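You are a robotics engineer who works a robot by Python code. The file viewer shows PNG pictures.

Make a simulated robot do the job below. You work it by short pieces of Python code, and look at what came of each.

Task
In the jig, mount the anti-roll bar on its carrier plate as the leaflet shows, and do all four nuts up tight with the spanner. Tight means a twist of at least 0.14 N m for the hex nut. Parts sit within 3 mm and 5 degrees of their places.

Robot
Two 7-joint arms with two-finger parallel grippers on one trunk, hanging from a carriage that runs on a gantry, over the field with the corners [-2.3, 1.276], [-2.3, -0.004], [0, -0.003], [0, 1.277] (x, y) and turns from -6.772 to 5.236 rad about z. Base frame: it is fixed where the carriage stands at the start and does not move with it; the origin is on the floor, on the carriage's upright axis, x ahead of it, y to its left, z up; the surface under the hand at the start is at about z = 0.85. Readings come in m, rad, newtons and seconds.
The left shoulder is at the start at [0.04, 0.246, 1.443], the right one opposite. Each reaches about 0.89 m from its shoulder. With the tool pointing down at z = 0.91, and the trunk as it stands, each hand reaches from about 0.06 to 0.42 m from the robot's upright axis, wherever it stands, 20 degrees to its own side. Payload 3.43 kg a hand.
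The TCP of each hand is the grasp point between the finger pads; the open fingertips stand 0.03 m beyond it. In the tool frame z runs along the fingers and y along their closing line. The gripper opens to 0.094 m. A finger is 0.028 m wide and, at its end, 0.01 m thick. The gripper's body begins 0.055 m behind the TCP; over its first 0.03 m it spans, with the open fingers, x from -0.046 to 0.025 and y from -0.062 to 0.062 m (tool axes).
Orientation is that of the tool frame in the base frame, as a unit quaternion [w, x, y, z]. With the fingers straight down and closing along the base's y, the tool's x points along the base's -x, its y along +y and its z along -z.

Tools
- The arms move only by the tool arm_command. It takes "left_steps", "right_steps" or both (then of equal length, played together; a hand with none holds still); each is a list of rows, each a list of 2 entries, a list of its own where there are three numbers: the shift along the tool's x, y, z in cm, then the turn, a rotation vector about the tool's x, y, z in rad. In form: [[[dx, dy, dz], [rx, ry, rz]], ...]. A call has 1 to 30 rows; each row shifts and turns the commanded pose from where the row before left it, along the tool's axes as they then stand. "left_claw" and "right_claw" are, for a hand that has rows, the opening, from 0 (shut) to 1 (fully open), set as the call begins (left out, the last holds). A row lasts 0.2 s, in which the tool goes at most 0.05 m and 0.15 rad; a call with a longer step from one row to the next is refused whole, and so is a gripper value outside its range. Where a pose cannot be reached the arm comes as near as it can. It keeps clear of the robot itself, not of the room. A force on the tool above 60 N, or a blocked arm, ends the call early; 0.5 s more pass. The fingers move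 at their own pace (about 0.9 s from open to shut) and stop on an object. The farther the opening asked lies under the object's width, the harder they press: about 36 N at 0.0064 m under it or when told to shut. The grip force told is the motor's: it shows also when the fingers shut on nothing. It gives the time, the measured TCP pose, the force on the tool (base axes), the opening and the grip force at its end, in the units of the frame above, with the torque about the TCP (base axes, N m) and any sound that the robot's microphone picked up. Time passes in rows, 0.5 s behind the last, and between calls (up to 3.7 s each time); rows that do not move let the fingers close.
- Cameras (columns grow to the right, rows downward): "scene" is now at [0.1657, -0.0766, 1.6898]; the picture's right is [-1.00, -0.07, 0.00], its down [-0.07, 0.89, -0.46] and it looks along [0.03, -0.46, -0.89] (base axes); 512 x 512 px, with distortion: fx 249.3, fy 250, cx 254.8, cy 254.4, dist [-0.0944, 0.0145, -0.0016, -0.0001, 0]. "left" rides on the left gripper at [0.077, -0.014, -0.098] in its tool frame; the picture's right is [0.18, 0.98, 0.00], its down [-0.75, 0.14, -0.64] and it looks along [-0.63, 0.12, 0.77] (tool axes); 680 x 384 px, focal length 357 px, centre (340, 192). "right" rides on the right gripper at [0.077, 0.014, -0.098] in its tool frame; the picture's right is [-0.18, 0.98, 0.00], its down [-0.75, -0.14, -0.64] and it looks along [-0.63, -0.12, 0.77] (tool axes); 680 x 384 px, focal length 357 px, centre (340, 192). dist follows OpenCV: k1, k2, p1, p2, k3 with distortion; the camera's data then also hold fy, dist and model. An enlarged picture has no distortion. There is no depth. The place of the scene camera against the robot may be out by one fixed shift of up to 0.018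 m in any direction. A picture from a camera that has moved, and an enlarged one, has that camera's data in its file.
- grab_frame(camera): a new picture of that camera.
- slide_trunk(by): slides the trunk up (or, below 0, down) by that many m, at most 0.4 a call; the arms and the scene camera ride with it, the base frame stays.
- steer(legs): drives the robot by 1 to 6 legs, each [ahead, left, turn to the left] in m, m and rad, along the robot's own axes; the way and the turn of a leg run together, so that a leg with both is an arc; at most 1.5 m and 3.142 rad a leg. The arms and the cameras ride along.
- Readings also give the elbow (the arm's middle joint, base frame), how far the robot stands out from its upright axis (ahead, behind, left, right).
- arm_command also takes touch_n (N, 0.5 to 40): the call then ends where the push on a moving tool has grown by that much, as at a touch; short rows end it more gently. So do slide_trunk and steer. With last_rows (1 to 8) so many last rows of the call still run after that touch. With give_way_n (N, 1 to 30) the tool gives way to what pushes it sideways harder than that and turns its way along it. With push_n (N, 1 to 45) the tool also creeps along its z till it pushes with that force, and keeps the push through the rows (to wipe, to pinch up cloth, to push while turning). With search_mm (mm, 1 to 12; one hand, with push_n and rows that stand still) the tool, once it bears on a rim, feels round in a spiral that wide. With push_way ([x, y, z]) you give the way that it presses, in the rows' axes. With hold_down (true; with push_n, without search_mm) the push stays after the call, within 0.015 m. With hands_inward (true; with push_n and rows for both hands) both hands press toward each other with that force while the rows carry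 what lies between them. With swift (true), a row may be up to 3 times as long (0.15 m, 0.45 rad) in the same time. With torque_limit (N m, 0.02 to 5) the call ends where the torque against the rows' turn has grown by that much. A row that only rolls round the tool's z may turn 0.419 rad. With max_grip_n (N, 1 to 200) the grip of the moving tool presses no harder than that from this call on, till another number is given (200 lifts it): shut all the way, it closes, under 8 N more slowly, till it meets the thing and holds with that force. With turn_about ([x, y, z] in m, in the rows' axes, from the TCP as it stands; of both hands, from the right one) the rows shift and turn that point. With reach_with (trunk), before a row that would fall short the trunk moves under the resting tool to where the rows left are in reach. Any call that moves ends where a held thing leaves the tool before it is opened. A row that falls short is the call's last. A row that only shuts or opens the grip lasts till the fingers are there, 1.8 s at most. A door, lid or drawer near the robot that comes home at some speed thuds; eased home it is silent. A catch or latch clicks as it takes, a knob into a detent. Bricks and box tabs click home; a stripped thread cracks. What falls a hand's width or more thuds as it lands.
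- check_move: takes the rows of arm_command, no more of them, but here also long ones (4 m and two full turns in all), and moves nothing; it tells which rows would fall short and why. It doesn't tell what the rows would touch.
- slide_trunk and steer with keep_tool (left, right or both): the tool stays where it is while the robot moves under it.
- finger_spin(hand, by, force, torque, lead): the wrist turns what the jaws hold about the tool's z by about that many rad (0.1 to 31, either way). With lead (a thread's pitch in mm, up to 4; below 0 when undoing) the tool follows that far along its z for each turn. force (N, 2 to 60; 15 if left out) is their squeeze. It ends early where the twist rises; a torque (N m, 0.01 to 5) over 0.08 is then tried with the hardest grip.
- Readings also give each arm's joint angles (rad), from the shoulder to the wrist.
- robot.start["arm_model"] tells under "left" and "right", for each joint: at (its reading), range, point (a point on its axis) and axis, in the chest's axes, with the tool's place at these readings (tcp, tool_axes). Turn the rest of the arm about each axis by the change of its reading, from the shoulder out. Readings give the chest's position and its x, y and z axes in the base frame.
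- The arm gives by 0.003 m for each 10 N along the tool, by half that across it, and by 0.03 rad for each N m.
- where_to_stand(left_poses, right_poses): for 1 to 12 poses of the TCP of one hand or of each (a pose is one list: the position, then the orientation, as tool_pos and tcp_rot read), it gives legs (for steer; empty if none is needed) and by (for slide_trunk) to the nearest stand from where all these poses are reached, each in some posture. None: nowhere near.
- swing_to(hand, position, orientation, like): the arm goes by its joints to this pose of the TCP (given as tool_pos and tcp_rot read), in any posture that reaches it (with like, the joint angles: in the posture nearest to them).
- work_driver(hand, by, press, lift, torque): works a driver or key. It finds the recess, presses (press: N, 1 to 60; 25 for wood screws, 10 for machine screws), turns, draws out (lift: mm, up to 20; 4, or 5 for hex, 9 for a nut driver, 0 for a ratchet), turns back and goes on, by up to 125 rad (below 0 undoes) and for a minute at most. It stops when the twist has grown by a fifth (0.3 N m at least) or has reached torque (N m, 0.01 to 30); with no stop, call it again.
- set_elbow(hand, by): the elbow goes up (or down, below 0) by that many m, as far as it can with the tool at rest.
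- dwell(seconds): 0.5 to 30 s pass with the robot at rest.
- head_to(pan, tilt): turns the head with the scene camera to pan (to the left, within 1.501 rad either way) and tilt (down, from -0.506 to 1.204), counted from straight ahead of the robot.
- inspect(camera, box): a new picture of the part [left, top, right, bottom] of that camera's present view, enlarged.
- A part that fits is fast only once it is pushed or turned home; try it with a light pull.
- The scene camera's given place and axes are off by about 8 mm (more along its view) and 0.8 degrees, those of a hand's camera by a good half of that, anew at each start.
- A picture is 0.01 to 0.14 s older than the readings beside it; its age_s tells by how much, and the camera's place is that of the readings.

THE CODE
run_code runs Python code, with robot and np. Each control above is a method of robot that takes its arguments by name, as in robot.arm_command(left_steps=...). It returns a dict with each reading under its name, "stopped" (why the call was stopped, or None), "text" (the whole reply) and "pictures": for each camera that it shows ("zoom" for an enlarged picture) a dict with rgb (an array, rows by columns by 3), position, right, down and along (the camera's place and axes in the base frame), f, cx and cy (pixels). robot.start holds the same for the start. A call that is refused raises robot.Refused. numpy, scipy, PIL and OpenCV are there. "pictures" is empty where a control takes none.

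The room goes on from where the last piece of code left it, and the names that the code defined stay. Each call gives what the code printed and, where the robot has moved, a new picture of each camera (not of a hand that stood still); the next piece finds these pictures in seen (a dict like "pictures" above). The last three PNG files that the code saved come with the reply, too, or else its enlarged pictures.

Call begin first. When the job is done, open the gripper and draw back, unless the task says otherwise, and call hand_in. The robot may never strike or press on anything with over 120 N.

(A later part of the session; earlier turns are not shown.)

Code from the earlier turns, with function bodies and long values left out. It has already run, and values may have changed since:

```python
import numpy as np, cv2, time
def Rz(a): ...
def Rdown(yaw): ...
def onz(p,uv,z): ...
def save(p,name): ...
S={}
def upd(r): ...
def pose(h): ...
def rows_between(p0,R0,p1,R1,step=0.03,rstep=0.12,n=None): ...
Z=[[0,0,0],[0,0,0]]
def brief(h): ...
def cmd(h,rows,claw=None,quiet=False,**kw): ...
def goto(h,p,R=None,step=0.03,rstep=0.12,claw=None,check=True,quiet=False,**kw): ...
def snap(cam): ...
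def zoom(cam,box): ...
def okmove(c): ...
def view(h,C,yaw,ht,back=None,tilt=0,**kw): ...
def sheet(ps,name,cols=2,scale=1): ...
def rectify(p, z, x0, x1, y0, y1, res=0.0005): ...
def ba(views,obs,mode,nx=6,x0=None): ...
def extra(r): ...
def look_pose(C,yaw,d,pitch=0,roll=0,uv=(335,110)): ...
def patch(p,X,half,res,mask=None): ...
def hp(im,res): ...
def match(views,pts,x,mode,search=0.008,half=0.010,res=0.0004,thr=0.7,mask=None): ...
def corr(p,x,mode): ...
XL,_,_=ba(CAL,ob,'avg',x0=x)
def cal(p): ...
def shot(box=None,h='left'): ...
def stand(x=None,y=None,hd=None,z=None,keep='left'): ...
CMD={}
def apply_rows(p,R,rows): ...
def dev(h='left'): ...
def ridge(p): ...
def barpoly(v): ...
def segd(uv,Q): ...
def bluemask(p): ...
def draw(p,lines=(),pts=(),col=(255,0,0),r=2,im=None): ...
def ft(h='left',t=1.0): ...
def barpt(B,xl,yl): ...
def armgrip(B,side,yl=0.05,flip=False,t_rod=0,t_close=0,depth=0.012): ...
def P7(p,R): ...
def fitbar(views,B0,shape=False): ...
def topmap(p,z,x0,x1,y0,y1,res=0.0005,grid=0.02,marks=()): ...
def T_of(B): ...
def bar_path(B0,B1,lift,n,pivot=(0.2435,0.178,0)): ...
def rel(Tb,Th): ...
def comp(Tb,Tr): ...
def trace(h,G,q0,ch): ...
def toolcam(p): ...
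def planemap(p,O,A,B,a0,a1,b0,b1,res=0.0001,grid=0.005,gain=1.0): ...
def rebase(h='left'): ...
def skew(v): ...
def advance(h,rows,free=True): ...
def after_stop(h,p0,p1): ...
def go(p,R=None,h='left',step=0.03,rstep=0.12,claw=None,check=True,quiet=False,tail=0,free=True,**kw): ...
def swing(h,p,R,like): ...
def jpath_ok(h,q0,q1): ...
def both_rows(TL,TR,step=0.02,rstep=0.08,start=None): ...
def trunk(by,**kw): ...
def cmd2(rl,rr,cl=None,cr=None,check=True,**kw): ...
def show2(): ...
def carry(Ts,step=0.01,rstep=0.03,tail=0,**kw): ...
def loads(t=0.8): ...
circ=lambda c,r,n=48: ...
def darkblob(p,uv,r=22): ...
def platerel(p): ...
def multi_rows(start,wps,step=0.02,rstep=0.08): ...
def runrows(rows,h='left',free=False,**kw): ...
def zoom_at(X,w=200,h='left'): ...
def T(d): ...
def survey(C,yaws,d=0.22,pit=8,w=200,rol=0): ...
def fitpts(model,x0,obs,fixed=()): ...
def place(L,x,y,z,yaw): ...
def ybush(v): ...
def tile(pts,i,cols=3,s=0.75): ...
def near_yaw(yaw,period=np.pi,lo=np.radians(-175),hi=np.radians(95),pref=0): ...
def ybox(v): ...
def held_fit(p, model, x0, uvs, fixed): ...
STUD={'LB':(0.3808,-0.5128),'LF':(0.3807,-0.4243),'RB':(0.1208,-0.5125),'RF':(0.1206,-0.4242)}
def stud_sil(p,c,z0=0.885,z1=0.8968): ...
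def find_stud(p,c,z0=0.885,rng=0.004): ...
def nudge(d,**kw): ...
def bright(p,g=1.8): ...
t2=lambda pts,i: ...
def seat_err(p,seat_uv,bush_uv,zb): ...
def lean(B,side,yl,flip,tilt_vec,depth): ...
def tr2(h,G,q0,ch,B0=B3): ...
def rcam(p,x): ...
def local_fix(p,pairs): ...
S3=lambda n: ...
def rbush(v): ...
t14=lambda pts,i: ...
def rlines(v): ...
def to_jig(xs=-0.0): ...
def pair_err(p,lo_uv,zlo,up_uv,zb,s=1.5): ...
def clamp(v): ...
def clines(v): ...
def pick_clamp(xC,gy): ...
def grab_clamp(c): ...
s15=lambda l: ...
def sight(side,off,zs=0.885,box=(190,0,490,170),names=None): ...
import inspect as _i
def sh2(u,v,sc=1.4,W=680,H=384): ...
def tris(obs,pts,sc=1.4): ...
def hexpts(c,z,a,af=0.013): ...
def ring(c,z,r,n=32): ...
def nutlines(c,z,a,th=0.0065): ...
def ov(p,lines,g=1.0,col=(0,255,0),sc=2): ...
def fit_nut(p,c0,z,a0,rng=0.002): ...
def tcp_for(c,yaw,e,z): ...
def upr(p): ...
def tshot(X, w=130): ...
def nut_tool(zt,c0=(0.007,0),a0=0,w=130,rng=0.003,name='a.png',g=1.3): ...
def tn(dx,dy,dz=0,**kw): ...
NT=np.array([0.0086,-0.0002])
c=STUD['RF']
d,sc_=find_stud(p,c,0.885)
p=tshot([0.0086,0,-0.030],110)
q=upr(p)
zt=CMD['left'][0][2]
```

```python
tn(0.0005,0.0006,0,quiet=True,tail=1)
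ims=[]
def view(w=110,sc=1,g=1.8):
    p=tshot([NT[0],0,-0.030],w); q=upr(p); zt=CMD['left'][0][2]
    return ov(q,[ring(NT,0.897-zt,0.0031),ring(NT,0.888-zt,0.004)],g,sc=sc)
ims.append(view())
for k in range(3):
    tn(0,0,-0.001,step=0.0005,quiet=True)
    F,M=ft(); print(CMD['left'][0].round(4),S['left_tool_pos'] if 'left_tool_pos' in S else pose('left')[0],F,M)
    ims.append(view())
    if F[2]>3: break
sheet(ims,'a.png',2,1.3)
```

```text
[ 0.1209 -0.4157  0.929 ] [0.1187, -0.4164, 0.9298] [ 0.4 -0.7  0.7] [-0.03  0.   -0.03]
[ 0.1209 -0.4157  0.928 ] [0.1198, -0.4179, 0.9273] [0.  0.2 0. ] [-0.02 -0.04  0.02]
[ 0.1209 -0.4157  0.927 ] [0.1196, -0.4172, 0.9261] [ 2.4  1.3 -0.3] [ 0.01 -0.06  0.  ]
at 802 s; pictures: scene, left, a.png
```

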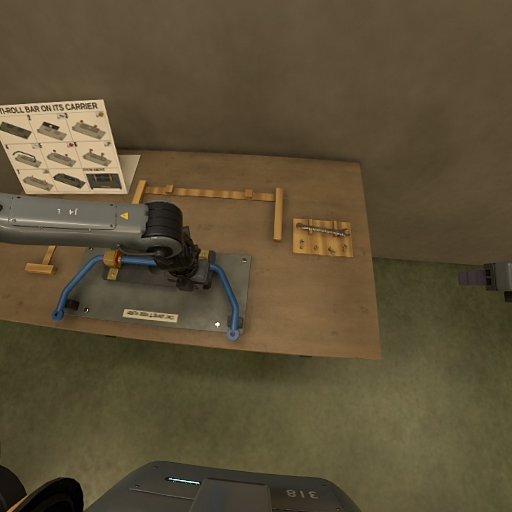

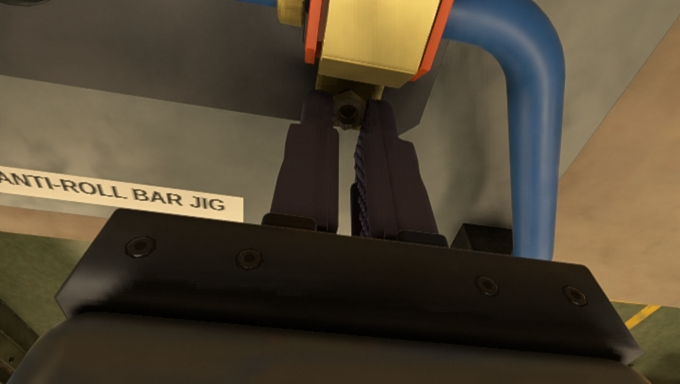

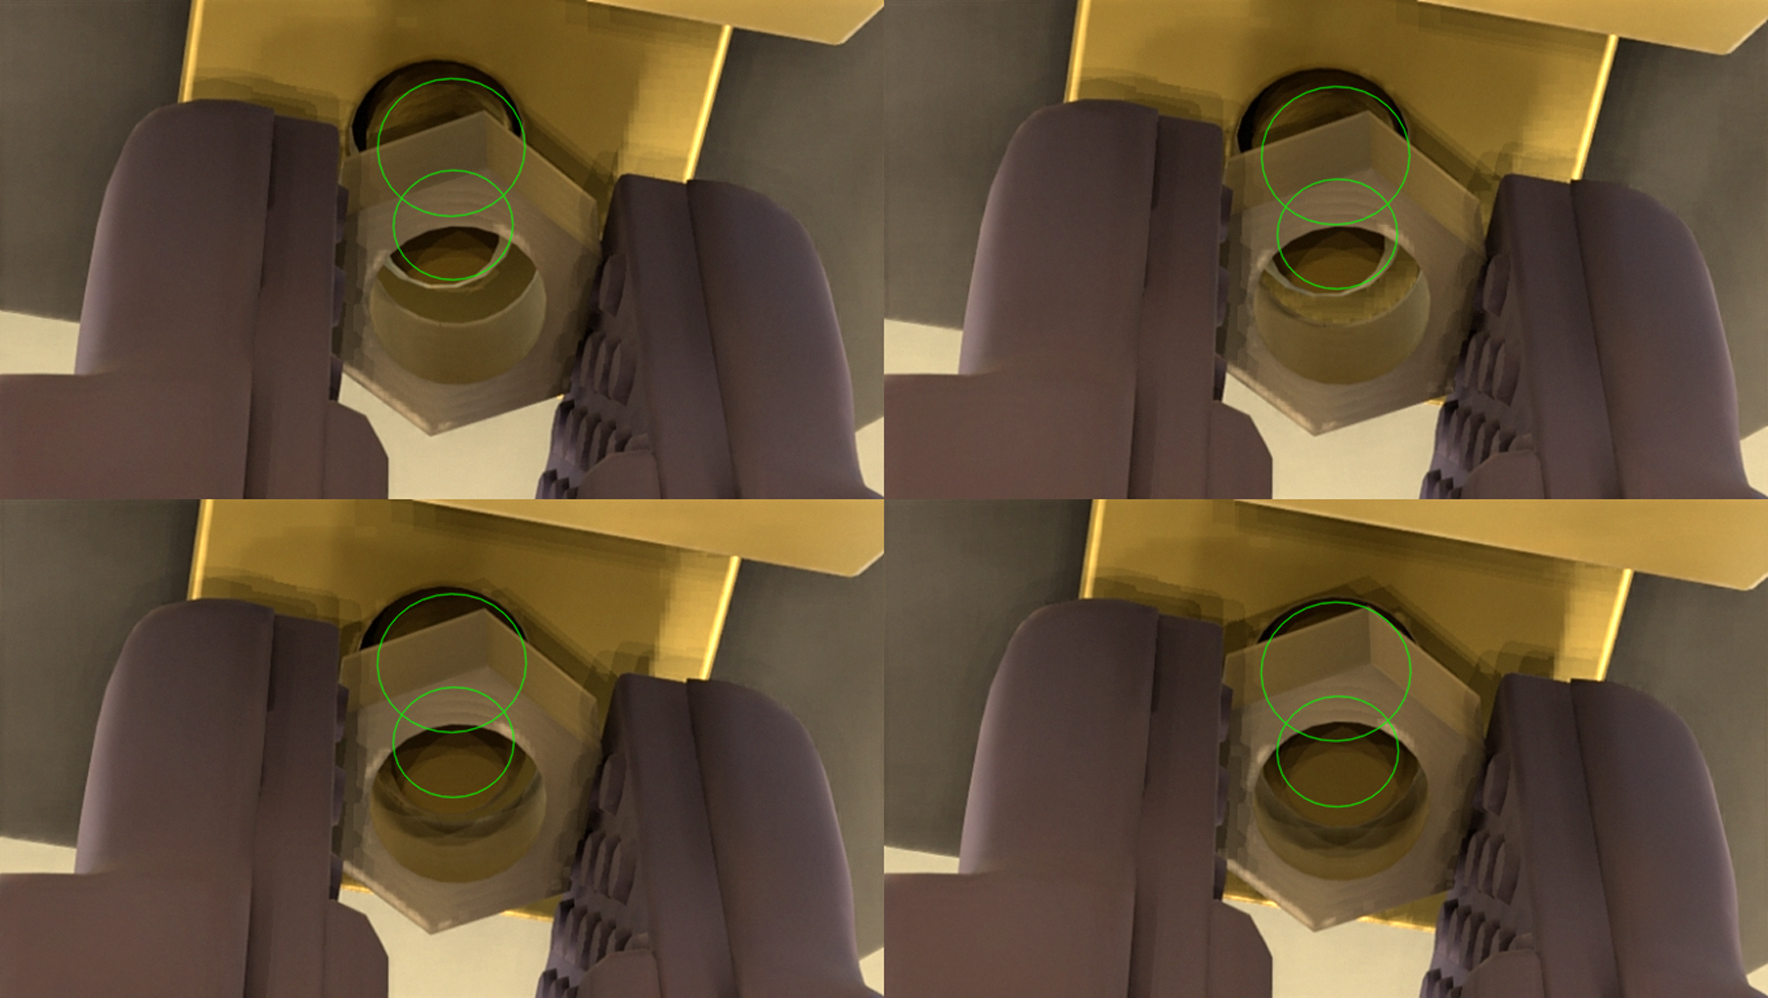

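```python
nudge([0.0003,0.0002,0],quiet=True)
ims=[]
for k in range(6):
    tn(0,0,-0.0005,step=0.0005,quiet=True)
    F,M=ft(); print(CMD['left'][0].round(4),pose('left')[0],F,M,S.get('left_opening'))
    ims.append(view())
    if F[2]>2.5: break
sheet(ims[-4:],'a.png',2,1.3); print(S.keys())
```

```text
[ 0.1212 -0.4155  0.9265] [ 0.1196 -0.4171  0.9261] [ 0.4 -2.4 -1.2] [-0.05 -0.05  0.  ] 0.0125
[ 0.1212 -0.4155  0.926 ] [ 0.1197 -0.4171  0.9261] [ 0.3 -2.9 -0.4] [-0.09  0.    0.  ] 0.0125
[ 0.1212 -0.4155  0.9255] [ 0.1197 -0.4172  0.9261] [ 0.8 -0.4  2.1] [-0.08 -0.02 -0.02] 0.0125
[ 0.1212 -0.4155  0.925 ] [ 0.1197 -0.4172  0.9261] [0.6 0.1 5.6] [-0.05  0.01  0.01] 0.0125
dict_keys(['stopped', 'text', 'time', 'left_tool_pos', 'left_tcp_rot', 'left_ft_force', 'left_mean force', 'left_moment', 'left_opening', 'left_grip_force', 'left_joint angles', 'left_elbow', 'right_tool_pos', 'right_tcp_rot', 'right_ft_force', 'right_mean force', 'right_moment', 'right_opening', 'right_grip_force', 'right_joint angles', 'right_elbow', 'trunk travel left (down, up)', 'robot x, y, heading', 'stands out', 'chest position', 'chest axes', 'head pan, tilt', "left joints allow a turn about the tool's z of", "right joints allow a turn about the tool's z of", 'cut short', 'stopped in row 16 (left hand)', 'stopped in row 7 (left hand)', 'stopped in row 3 (left hand)', 'stopped in row 12 (left hand)', 'stopped in row 4 (left hand)', 'stopped in row 15 (left hand)', 'stopped in row 14 (left hand)', 'stopped in row 9 (left hand)'])
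at 808 s; pictures: scene, a.png
```

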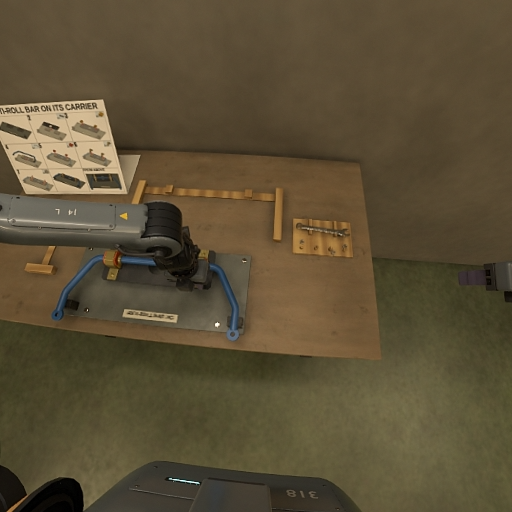

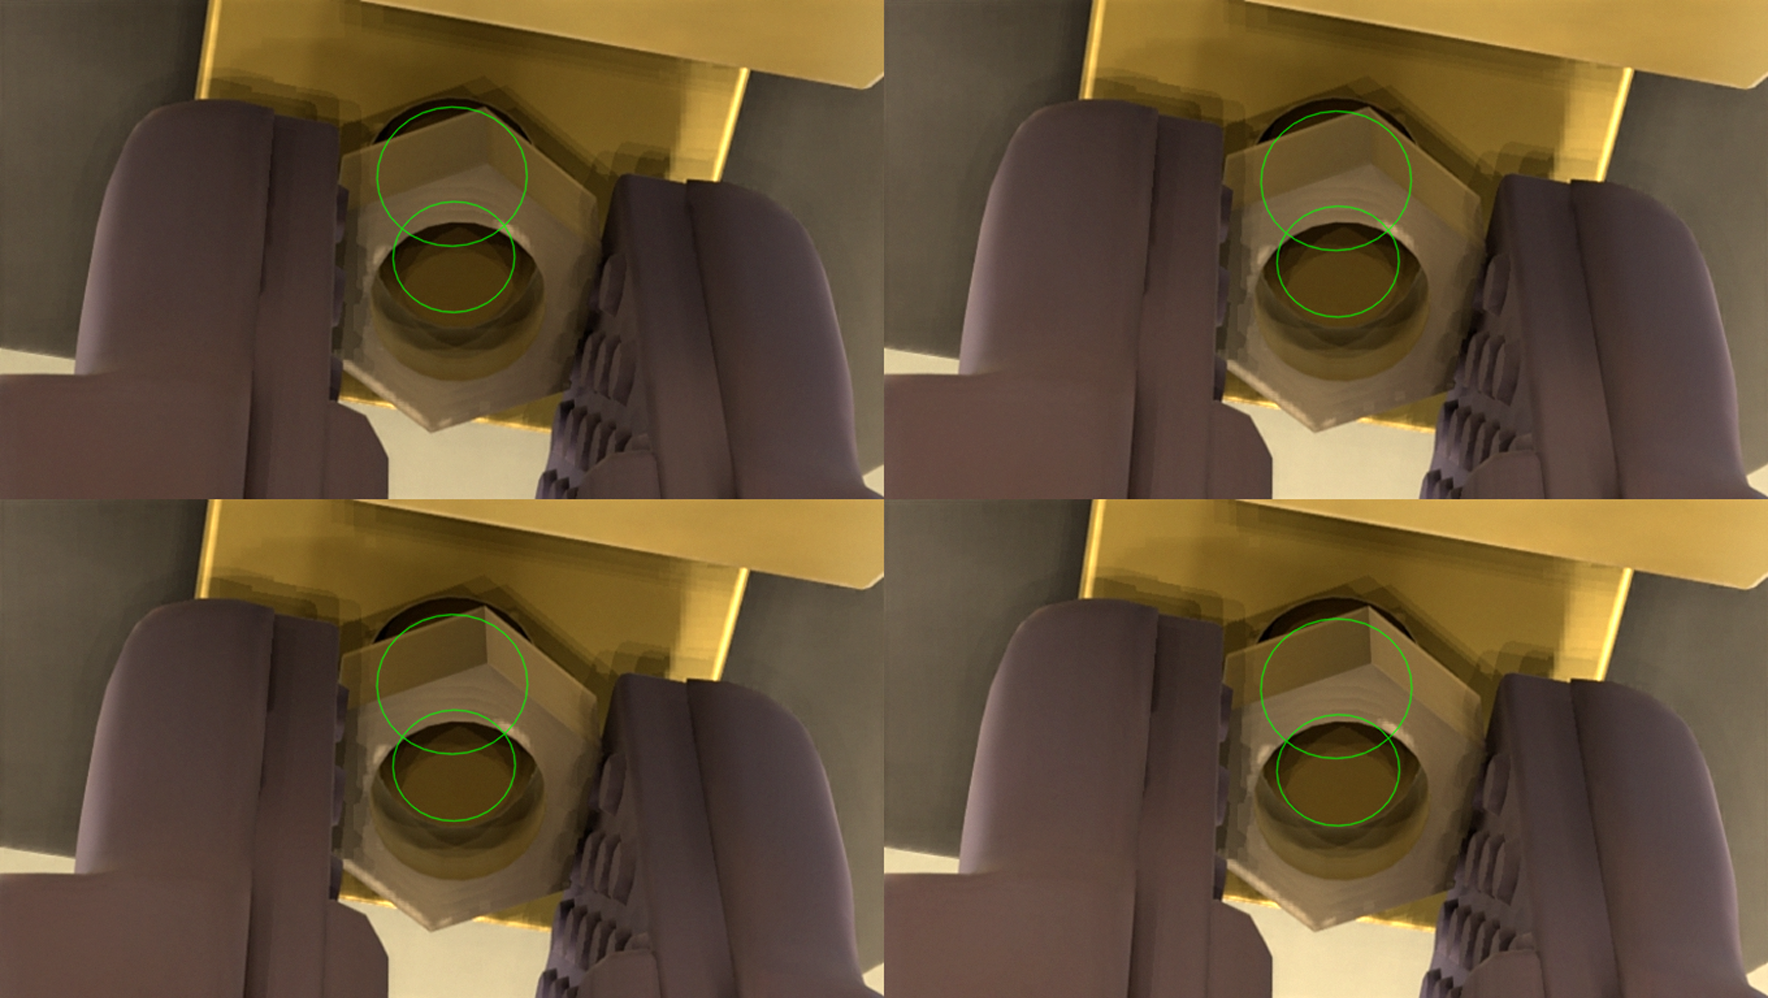

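```python
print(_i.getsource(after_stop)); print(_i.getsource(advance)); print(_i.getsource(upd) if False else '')
def cyaw():
    R=CMD['left'][1]; return np.arctan2(R[1,0],R[0,0])
def arc_rows(cen,dyaw,dz,n,shift=(0,0)):
    p,R=CMD['left']; rows=[]; p0,R0=p.copy(),R.copy(); cen=np.array([cen[0],cen[1],0.])
    for k in range(1,n+1):
        Q=Rz(dyaw*k/n); p1=cen+Q@(p0-cen)+np.array([shift[0],shift[1],dz])*k/n; R1=Q@R0
        rows+=rows_between(p,R,p1,R1,0.05,0.15); p,R=p1,R1
    return rows
def ncen(nt=None):
    nt=NT if nt is None else nt
    return (CMD['left'][0]+Rz(cyaw())@[nt[0],nt[1],0])[:2]
def play(rows,claw=None,**kw):
    r=cmd('left',rows,claw,quiet=True,**kw)
    if not r['stopped']: advance('left',rows,False)
    return r
def tq(nt=None):
    nt=NT if nt is None else nt
    F=np.array(S['left_ft_force']); M=np.array(S['left_moment']); d=-(Rz(cyaw())@[nt[0],nt[1],0])
    return M[2]+d[0]*F[1]-d[1]*F[0]
tn(0,0,0.0004,quiet=True)
r=play(arc_rows(ncen(),np.radians(-28),-0.0001,6)+[Z]*3); print(r['text'][:900])
print(ft(),tq(),pose('left')[0]); im=[view()]
for k in range(3):
    tn(0,0,0.0006,step=0.0005,quiet=True); print(ft(),pose('left')[0],CMD['left'][0])
im.append(view()); sheet(im,'a.png',2,1.3)
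```

```text
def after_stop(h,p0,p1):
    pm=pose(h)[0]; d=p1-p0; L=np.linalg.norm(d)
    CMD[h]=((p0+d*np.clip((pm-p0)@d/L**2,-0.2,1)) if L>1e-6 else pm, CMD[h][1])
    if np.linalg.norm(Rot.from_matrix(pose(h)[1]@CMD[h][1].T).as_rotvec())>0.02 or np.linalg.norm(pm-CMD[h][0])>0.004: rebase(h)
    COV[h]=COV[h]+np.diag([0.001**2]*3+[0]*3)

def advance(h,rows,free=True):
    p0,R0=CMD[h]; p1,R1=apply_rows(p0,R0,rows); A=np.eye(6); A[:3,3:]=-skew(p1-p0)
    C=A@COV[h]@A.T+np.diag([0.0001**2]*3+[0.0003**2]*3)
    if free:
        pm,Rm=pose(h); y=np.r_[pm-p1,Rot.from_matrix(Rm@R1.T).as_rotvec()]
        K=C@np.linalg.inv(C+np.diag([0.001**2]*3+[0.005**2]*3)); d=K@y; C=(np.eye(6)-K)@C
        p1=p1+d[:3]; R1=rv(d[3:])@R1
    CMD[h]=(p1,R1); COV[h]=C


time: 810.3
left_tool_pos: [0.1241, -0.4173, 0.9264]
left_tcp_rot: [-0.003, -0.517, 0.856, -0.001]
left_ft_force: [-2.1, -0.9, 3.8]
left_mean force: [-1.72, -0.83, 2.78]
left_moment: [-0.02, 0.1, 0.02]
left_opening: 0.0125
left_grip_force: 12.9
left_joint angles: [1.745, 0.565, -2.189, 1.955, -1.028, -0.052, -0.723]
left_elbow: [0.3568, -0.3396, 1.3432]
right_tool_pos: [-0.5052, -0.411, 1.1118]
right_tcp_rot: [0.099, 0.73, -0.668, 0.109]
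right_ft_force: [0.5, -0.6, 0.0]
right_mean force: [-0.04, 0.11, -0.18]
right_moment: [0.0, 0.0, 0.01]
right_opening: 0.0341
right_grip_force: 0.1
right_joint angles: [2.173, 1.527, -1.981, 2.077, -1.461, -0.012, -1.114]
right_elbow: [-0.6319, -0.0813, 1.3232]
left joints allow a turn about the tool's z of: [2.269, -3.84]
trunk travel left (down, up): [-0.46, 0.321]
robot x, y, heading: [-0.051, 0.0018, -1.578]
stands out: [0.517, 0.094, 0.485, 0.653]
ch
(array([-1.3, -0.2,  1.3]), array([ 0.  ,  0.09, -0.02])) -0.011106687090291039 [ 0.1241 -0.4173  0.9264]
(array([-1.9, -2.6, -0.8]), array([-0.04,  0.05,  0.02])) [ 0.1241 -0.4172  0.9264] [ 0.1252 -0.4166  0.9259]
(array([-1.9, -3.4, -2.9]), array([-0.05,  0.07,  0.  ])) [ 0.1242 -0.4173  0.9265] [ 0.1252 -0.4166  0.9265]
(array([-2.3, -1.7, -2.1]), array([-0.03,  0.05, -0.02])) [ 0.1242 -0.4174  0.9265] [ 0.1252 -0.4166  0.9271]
at 816 s; pictures: scene, left, a.png
```

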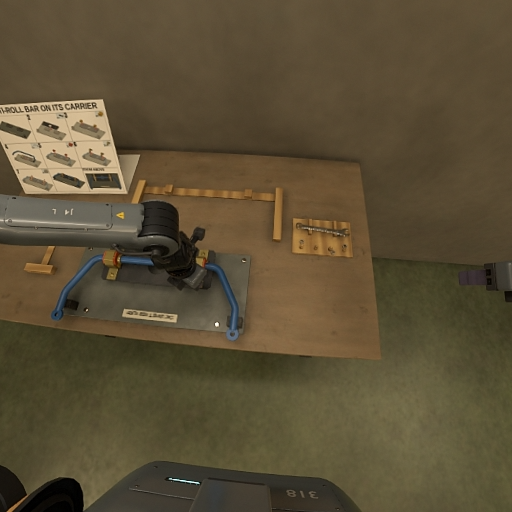

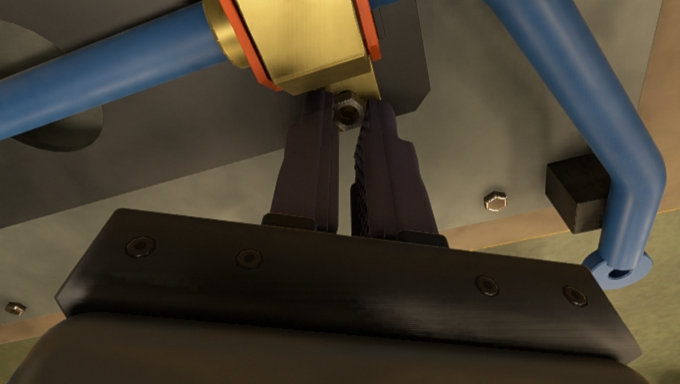

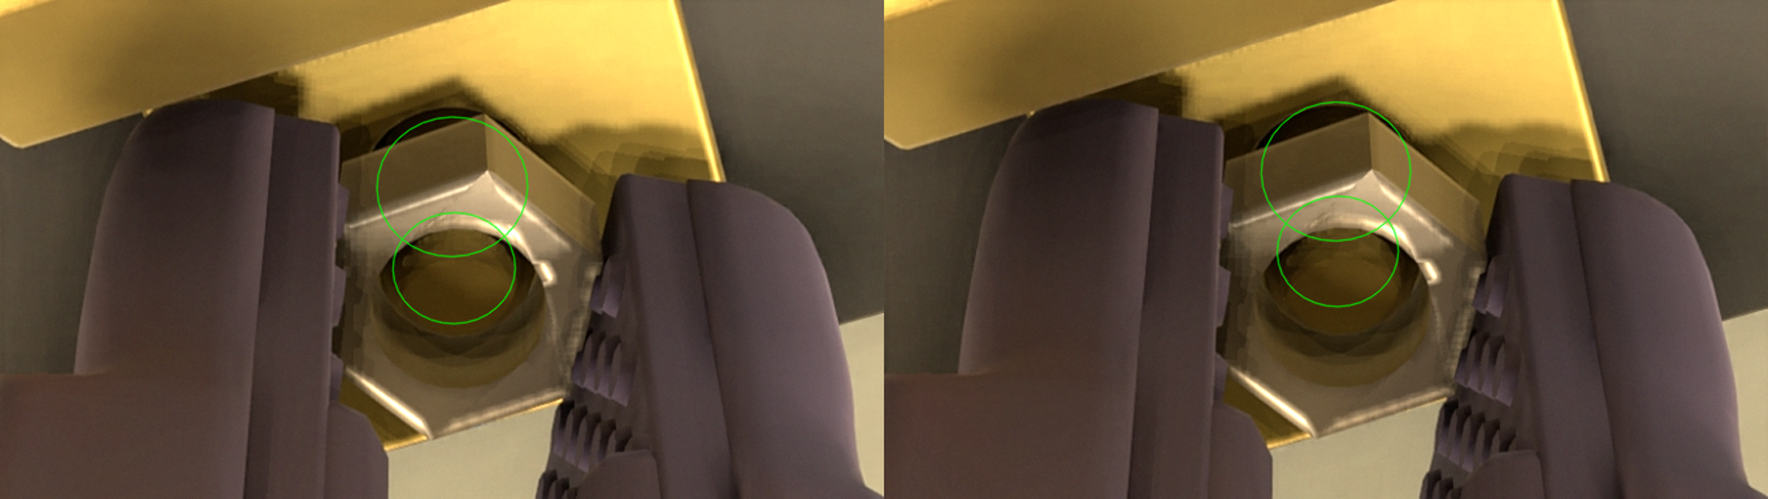

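```python
def myaw():
    R=pose('left')[1]; return np.arctan2(R[1,0],R[0,0])
def wrap(a): return (a+np.pi)%(2*np.pi)-np.pi
def turn(dyaw,dz=0,n=8,tail=0,shift=(0,0),cen=None,**kw):
    p0,R0=CMD['left']; y0=cyaw(); m0=myaw(); cen=ncen() if cen is None else cen
    r=play(arc_rows(cen,dyaw,dz,n,shift)+[Z]*tail,**kw)
    if r['stopped']:
        f=np.clip(wrap(myaw()-m0)/dyaw,-0.1,1.0); c3=np.array([cen[0],cen[1],0.]); Q=Rz(dyaw*f)
        CMD['left']=(c3+Q@(p0-c3)+np.array([shift[0],shift[1],dz])*f,Q@R0)
    return r
LOG=[]; ZMIN=0.9190
def stroke(y_start=-59,ang=60,grip=10,tl=0.08,corr=np.zeros(2),dzb=0.0):
    r=play([Z],claw=0.21)
    assert S['left_opening']>0.0175,S['left_opening']
    r=turn(wrap(np.radians(y_start)-cyaw()),dzb,8,shift=corr,touch_n=None) if False else turn(wrap(np.radians(y_start)-cyaw()),dzb,8,shift=corr)
    assert not r['stopped'],r['stopped']
    Fo=np.array(S['left_ft_force'])
    play([Z],claw=0,max_grip_n=grip); op=S['left_opening']
    r0=play([Z]*3); F0=np.array(S['left_mean force']); op=S['left_opening']
    dz=-min(0.00125*ang/360,max(0,CMD['left'][0][2]-ZMIN))
    r=turn(-np.radians(ang),dz,9,tail=3,torque_limit=tl)
    F=np.array(S['left_mean force']) if not r['stopped'] else np.array(S['left_ft_force'])
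    print(f"t={S['time']:.0f} Fopen={Fo} F0={F0.round(1)} op={op*1000:.1f}->{S['left_opening']*1000:.1f} g={S['left_grip_force']} F={F.round(1)} tq={tq():.3f} yaw={np.degrees(myaw()):.1f} z={pose('left')[0][2]:.4f}/{CMD['left'][0][2]:.4f}",r['stopped'] or '',extra(r) or '')
    LOG.append((F0,F,op)); return r,F0,F
nudge([-0.0003,-0.0002,-0.0009],quiet=True)
corr=np.zeros(2)
for k in range(3):
    r,F0,F=stroke(-58,corr=corr); corr=np.clip((F0+F)[:2]/2*0.00008,-0.0004,0.0004)
    if r['stopped']: break
save(view(sc=2),'a.png')
```

```text
t=825 Fopen=[-0.5  0.3 -0.6] F0=[-0.1 -0.1  0.2] op=12.9->12.9 g=7.8 F=[-1.   2.4  3.7] tq=0.019 yaw=-118.2 z=0.9266/0.9260  
t=832 Fopen=[-0.2 -0.9  0.5] F0=[-0.9 -0.7  0.4] op=12.7->12.7 g=6.7 F=[-0.6 -1.1 -0.2] tq=-0.012 yaw=-117.8 z=0.9254/0.9258  
t=839 Fopen=[ 0.3 -0.2  0.5] F0=[-0.2 -0.1  0.3] op=12.6->12.6 g=7.3 F=[-2.3  0.8  0.3] tq=-0.010 yaw=-118.2 z=0.9254/0.9256  
Traceback (most recent call last):
  File "code137", line 4, in view
    p=tshot([NT[0],0,-0.030],w); q=upr(p); zt=CMD['left'][0][2]
  File "code131", line 8, in tshot
    l=int(np.clip(u-w/2,0,680-w)); t=int(np.clip(v-hh/2,0,384-hh)); return shot([l,t,l+w,t+hh])
                                                                           ~~~~^^^^^^^^^^^^^^^^
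  File "code17", line 13, in shot
    return cal(snap(h) if box is None else zoom(h,box))
  File "code17", line 5, in cal
    q=corr(p,XL,'avg'); q['cal']=True
TypeError: 'numpy.ndarray' object is not callable
at 839 s; pictures: scene, 1151_zoom.png
```

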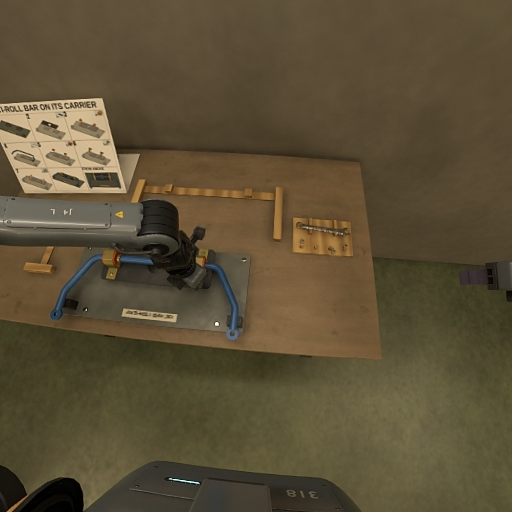

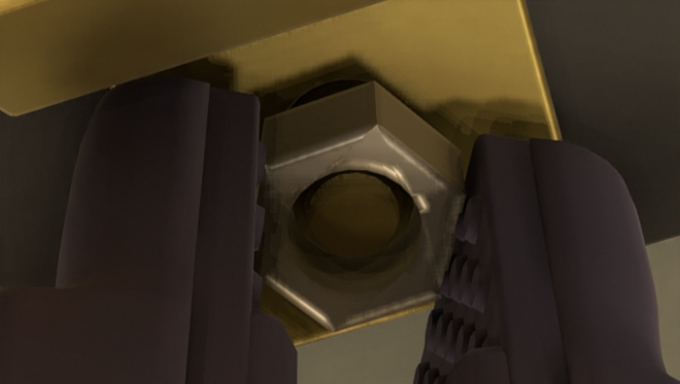

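```python
import linecache
hits=[]
for k,v in list(linecache.cache.items()):
    if k.startswith('code') and len(v)>2:
        src=''.join(v[2])
        if 'def corr(' in src: hits.append(k)
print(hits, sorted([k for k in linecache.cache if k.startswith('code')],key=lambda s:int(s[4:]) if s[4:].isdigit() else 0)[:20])
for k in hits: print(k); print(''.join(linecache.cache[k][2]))
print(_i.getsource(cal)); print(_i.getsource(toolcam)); print(XL)
```

```text
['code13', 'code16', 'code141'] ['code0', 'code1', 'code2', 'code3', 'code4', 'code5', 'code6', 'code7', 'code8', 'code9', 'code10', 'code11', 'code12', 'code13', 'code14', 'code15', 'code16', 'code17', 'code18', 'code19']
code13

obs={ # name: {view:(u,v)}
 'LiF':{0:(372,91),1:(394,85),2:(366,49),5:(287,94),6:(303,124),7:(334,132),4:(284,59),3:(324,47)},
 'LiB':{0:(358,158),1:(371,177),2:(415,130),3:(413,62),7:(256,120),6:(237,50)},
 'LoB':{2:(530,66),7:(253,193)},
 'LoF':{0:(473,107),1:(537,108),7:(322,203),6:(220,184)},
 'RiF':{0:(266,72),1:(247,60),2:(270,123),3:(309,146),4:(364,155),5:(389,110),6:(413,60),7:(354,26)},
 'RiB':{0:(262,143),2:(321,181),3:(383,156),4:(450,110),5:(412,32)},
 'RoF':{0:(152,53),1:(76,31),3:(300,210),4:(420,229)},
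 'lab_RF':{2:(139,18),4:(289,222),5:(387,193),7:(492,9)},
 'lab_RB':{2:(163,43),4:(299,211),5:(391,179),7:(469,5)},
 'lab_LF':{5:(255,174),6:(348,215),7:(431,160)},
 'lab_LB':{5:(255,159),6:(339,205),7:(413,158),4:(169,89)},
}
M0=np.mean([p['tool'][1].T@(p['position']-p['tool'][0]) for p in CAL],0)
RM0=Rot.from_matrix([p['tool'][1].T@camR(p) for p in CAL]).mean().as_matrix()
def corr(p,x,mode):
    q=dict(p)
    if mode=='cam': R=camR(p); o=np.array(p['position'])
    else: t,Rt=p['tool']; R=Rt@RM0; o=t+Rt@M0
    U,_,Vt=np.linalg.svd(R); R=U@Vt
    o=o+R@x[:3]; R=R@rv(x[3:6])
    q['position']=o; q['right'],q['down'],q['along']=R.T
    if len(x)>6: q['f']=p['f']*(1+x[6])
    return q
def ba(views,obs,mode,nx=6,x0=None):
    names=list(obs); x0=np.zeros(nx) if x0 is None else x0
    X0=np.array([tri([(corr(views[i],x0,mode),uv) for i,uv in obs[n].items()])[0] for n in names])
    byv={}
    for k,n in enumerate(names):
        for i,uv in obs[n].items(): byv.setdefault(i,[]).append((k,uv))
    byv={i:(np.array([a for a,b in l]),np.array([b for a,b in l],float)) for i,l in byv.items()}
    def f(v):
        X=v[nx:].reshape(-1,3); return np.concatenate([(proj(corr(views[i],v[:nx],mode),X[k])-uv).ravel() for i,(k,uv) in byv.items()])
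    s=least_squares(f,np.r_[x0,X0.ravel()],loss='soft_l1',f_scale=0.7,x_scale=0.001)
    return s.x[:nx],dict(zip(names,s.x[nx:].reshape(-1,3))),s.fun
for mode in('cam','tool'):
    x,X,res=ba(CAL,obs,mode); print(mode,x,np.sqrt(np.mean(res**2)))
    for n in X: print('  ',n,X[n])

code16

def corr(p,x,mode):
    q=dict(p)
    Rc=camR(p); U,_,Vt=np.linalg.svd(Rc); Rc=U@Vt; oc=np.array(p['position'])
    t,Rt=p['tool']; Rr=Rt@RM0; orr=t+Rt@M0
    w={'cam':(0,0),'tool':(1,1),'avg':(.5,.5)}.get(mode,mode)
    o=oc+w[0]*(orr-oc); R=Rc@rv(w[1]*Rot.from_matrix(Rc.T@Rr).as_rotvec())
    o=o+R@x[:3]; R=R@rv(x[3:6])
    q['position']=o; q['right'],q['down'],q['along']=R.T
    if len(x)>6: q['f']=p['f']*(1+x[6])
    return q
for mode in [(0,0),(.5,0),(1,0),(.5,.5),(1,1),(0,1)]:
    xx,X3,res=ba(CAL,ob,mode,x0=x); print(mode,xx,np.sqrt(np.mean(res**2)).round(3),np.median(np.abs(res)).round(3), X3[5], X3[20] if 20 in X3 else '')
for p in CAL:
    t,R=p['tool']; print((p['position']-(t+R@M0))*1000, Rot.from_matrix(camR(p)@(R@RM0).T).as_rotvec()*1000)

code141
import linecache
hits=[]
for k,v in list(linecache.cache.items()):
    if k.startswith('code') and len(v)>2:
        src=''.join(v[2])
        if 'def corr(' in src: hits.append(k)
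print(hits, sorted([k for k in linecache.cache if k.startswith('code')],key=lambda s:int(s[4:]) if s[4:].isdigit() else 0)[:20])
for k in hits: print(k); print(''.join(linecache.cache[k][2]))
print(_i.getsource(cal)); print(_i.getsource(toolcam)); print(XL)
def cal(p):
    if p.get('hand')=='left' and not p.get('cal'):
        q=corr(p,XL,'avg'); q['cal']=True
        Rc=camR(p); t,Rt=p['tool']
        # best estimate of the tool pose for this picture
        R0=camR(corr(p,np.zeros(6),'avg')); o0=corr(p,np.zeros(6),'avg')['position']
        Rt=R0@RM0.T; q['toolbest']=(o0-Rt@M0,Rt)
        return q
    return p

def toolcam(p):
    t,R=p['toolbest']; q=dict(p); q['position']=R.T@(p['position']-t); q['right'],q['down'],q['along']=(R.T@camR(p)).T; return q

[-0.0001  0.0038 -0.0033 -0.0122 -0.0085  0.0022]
at 839 s; pictures: none, as the robot has not moved
```

```python
src=''.join(linecache.cache['code16'][2]); src=src[src.index('def corr('):src.index('for mode in [')]; exec(src)
def rundown(n,y_start=-58,grip=10,tl=0.08):
    cc=np.zeros(2)
    for k in range(n):
        r,F0,F=stroke(y_start,grip=grip,tl=tl,corr=cc); cc=np.clip((F0+F)[:2]/2*0.00008,-0.0004,0.0004)
        if r['stopped']: return r
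    return None
a_=view()
rundown(12)
sheet([a_,view()],'a.png',2,1.3)
```

```text
t=847 Fopen=[0.9 0.2 0.1] F0=[-0.6 -0.4  0.2] op=13.0->13.0 g=6.8 F=[-2.4 -1.5 -0.3] tq=-0.003 yaw=-117.9 z=0.9244/0.9254  
t=854 Fopen=[ 0.3 -0.5 -0.2] F0=[-0.3 -0.2  2.5] op=12.5->12.7 g=6.9 F=[-3.  -1.2  0.2] tq=0.035 yaw=-118.2 z=0.9264/0.9252  
t=861 Fopen=[-0.3  0.5  0.1] F0=[-0.6 -0.4  0. ] op=12.8->12.8 g=6.4 F=[-2.7  1.5  3. ] tq=0.006 yaw=-118.3 z=0.9254/0.9249  
t=869 Fopen=[ 0.1  0.6 -0.7] F0=[-0.5 -0.6 -0.1] op=12.7->12.7 g=7.0 F=[-3.  -0.6  0.2] tq=0.006 yaw=-118.4 z=0.9260/0.9247  
t=876 Fopen=[-0.4 -0.4  0.2] F0=[-1.  -0.4 -0.1] op=12.8->12.8 g=7.1 F=[-3.2 -0.6  0. ] tq=0.004 yaw=-118.4 z=0.9257/0.9245  
t=883 Fopen=[ 0.4 -0.3  0. ] F0=[-0.4 -0.4  0.2] op=12.5->12.5 g=7.5 F=[-5.  -0.5  0.2] tq=0.007 yaw=-118.4 z=0.9250/0.9243  
t=891 Fopen=[-0.3  0.9  0.2] F0=[0.3 0.3 0.5] op=12.7->12.7 g=7.4 F=[-3.   1.1  1. ] tq=-0.001 yaw=-118.4 z=0.9257/0.9241  
t=898 Fopen=[ 0.  -0.5  1. ] F0=[0.9 0.3 0.2] op=13.1->13.1 g=7.6 F=[-4.5 -0.   0.1] tq=0.028 yaw=-118.5 z=0.9253/0.9239  
t=906 Fopen=[-0.3  0.3 -0.8] F0=[0.5 0.4 0.1] op=12.8->12.8 g=6.8 F=[-4.8 -1.6  0. ] tq=-0.007 yaw=-118.5 z=0.9258/0.9237  
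t=913 Fopen=[-0.7  0.6 -0.1] F0=[-0.5 -0.6 -0.1] op=12.8->12.9 g=6.7 F=[-4.8  0.2  1.5] tq=0.036 yaw=-118.6 z=0.9252/0.9235  
t=921 Fopen=[-0.1 -0.1  0.8] F0=[0.4 0.5 0. ] op=12.8->12.8 g=6.8 F=[-4.3  2.5  0.6] tq=0.029 yaw=-118.8 z=0.9248/0.9233  
t=929 Fopen=[ 0.8  0.5 -0.5] F0=[-1.  -0.5 -0. ] op=12.6->12.6 g=7.2 F=[-4.6  1.1  0.2] tq=-0.032 yaw=-118.7 z=0.9247/0.9231
at 929 s; pictures: scene, a.png
```

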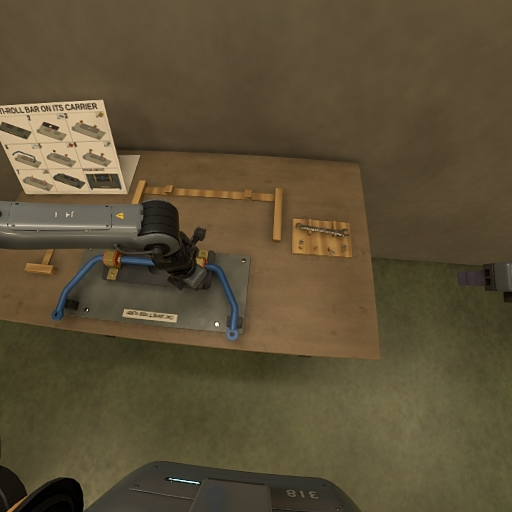

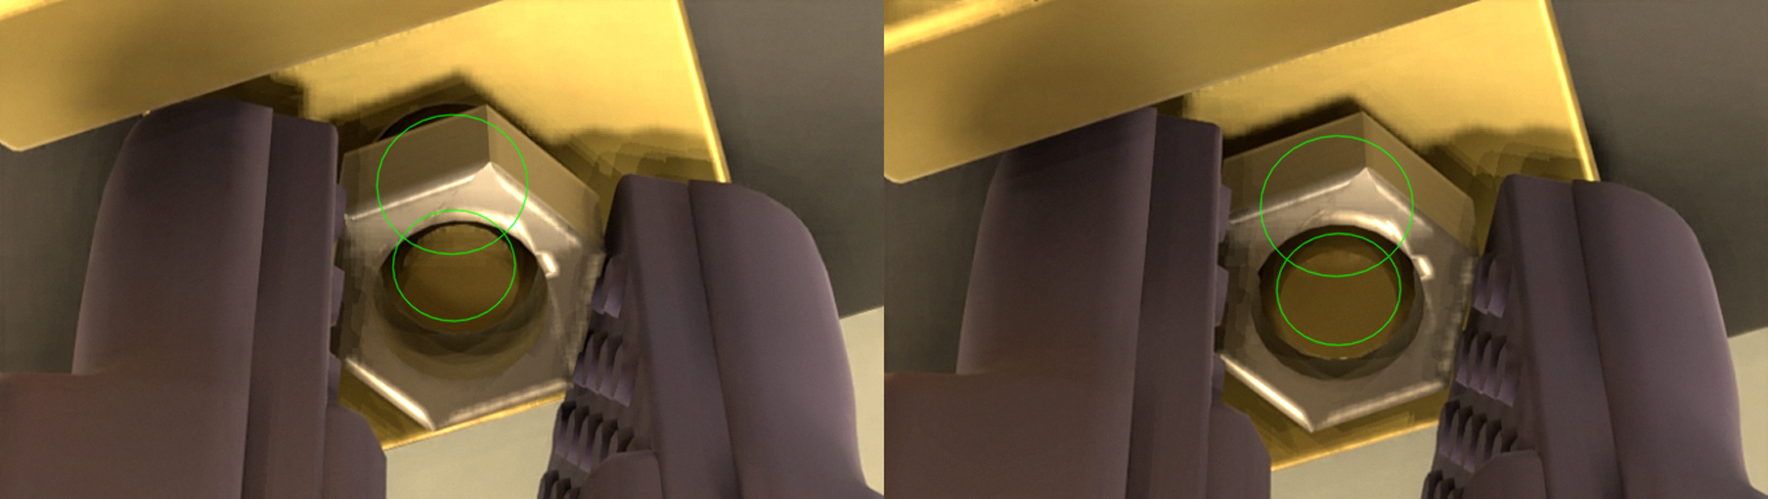

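```python
def rundown(n,y_start=-58,grip=10,tl=0.08,cc=None):
    cc=np.zeros(2) if cc is None else cc
    for k in range(n):
        r,F0,F=stroke(y_start,grip=grip,tl=tl,corr=cc); cc=np.clip((Rz(-np.pi/3)@(F-F0))[:2]*0.00007+F0[:2]*0.00005,-0.0004,0.0004)
        if r['stopped'] or tq()>0.08: return r
    return None
a_=view()
rundown(14,cc=np.array([-0.0002,0.0004]))
sheet([a_,view()],'a.png',2,1.3)
```

```text
t=937 Fopen=[-0.1 -0.5 -0.1] F0=[-0.6 -0.2  1.6] op=12.7->12.7 g=7.4 F=[-4.8 -1.5 -0.2] tq=-0.003 yaw=-118.7 z=0.9244/0.9229  
t=944 Fopen=[-0.1  0.4  0.3] F0=[-0.8  0.8  0.2] op=12.9->12.9 g=7.1 F=[-3.2  1.1  1.1] tq=-0.010 yaw=-118.8 z=0.9245/0.9227  
t=953 Fopen=[-0.9 -0.8 -0.5] F0=[ 0.3 -0.6 -2.7] op=12.5->12.5 g=6.5 F=[-4.5  0.  -3.3] tq=0.029 yaw=-118.9 z=0.9252/0.9224  
t=961 Fopen=[0.5 0.5 1.1] F0=[-2.4 -0.8 -0.1] op=12.9->12.9 g=7.3 F=[-4.9 -1.5  0.1] tq=0.036 yaw=-118.8 z=0.9250/0.9222  
t=969 Fopen=[0.  0.7 0.3] F0=[-1.  -0.2  0.3] op=12.6->12.6 g=6.6 F=[-3.3  1.6  0.7] tq=0.026 yaw=-118.9 z=0.9246/0.9220  
   note: stopped in row 9 (left hand): the held thing left the tool; the commanded pose is now the measured one
t=976 Fopen=[-0.6 -0.3 -0.4] F0=[-0.2 -0.9 -0.2] op=12.8->8.0 g=0.8 F=[-1.8  1.4  1. ] tq=0.008 yaw=-105.7 z=0.9270/0.9219 stopped in row 9 (left hand): the held thing left the tool; the commanded pose is now the measured one stopped in row 9 (left hand): the held thing left the tool; the commanded pose is now the measured one
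at 976 s; pictures: scene, left, a.png
```

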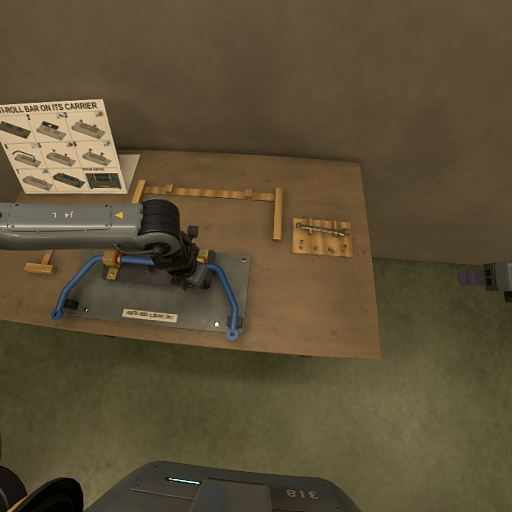

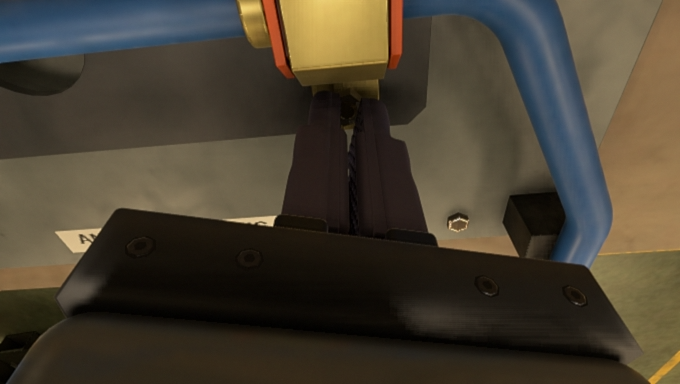

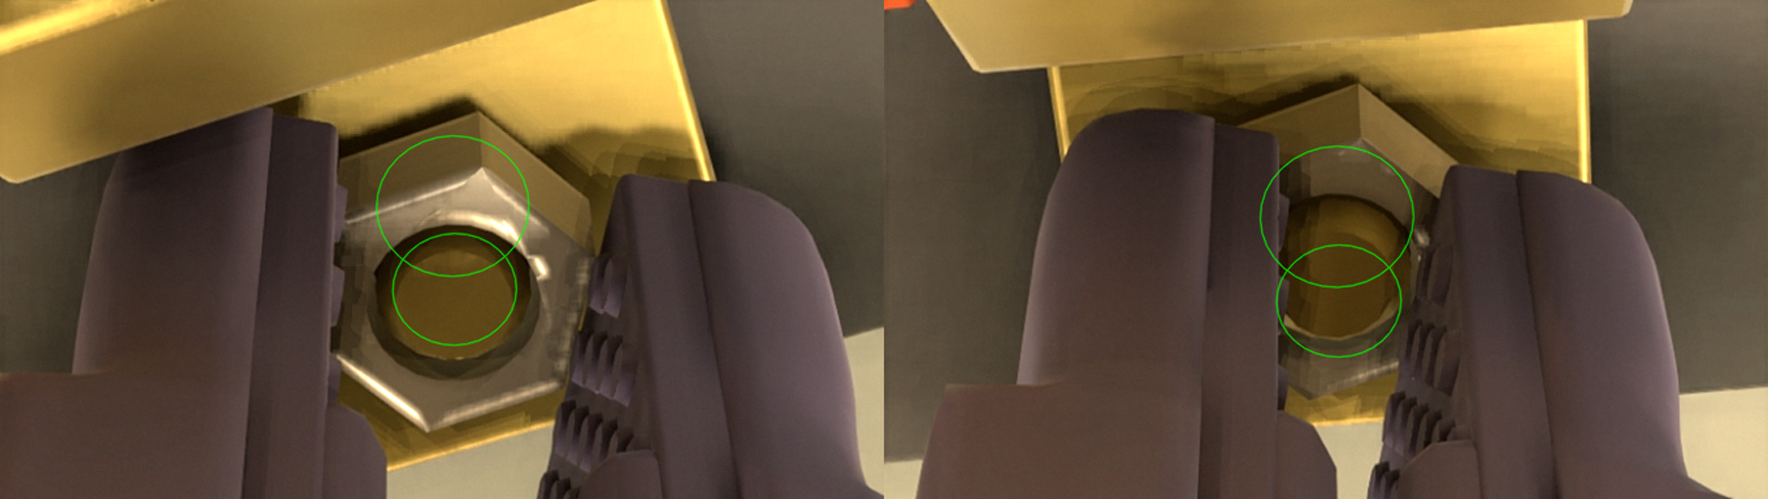

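```python
cmd('left',[Z],claw=0.22,quiet=True); rebase('left')
print(brief('left'))
x,q=nut_tool(0.8975-CMD['left'][0][2],c0=(0.008,0),name=None,w=110); im1=ov(q,nutlines(x[:2],0.8975-CMD['left'][0][2],x[2]),1.8,sc=1)
r=tn(0,0,-0.012,step=0.001,touch_n=2)
x,q=nut_tool(0.8975-0.918,c0=(0.008,0),name=None,w=110); im2=ov(q,nutlines(x[:2],0.8975-0.918,x[2]),1.8,sc=1)
sheet([im1,im2],'a.png',2,1.3)
```

```text
left: p=[ 0.124  -0.4181  0.9268] yaw=-105.7 z=[-0.002 -0.004 -1.   ] F=[-0.6, -0.1, 0.2] M=[-0.03, -0.02, -0.02] open=0.0213 grip=0.0 q=[1.66, 0.611, -2.061, 1.946, -1.129, -0.093, -0.543] stopped=None
nut in tool: mm [ 8.15 -1.35] deg 1.1 score 1.84
   note: stopped in row 10 (left hand): the force on the tool changed by as much as was asked; the commanded pose now lies on the row's line, as far along as the tool got
left: p=[ 0.1216 -0.419   0.9195] yaw=-105.8 z=[-0.0036 -0.0052 -1.    ] F=[-0.1, 0.7, 0.3] M=[0.0, 0.01, 0.05] open=0.0213 grip=0.0 q=[1.642, 0.602, -2.066, 1.929, -1.117, -0.103, -0.552] stopped=stopped in row 10 (left hand): the force on the tool changed by as much as was asked; the commanded pose now lies on the row's line, as far along as the tool got dev mm=[-2.3 -0.9  0. ] mrad=[-1.  1. -2.]
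nut in tool: mm [ 7.8  -0.65] deg 1.7 score 1.84
at 980 s; pictures: scene, left, a.png
```

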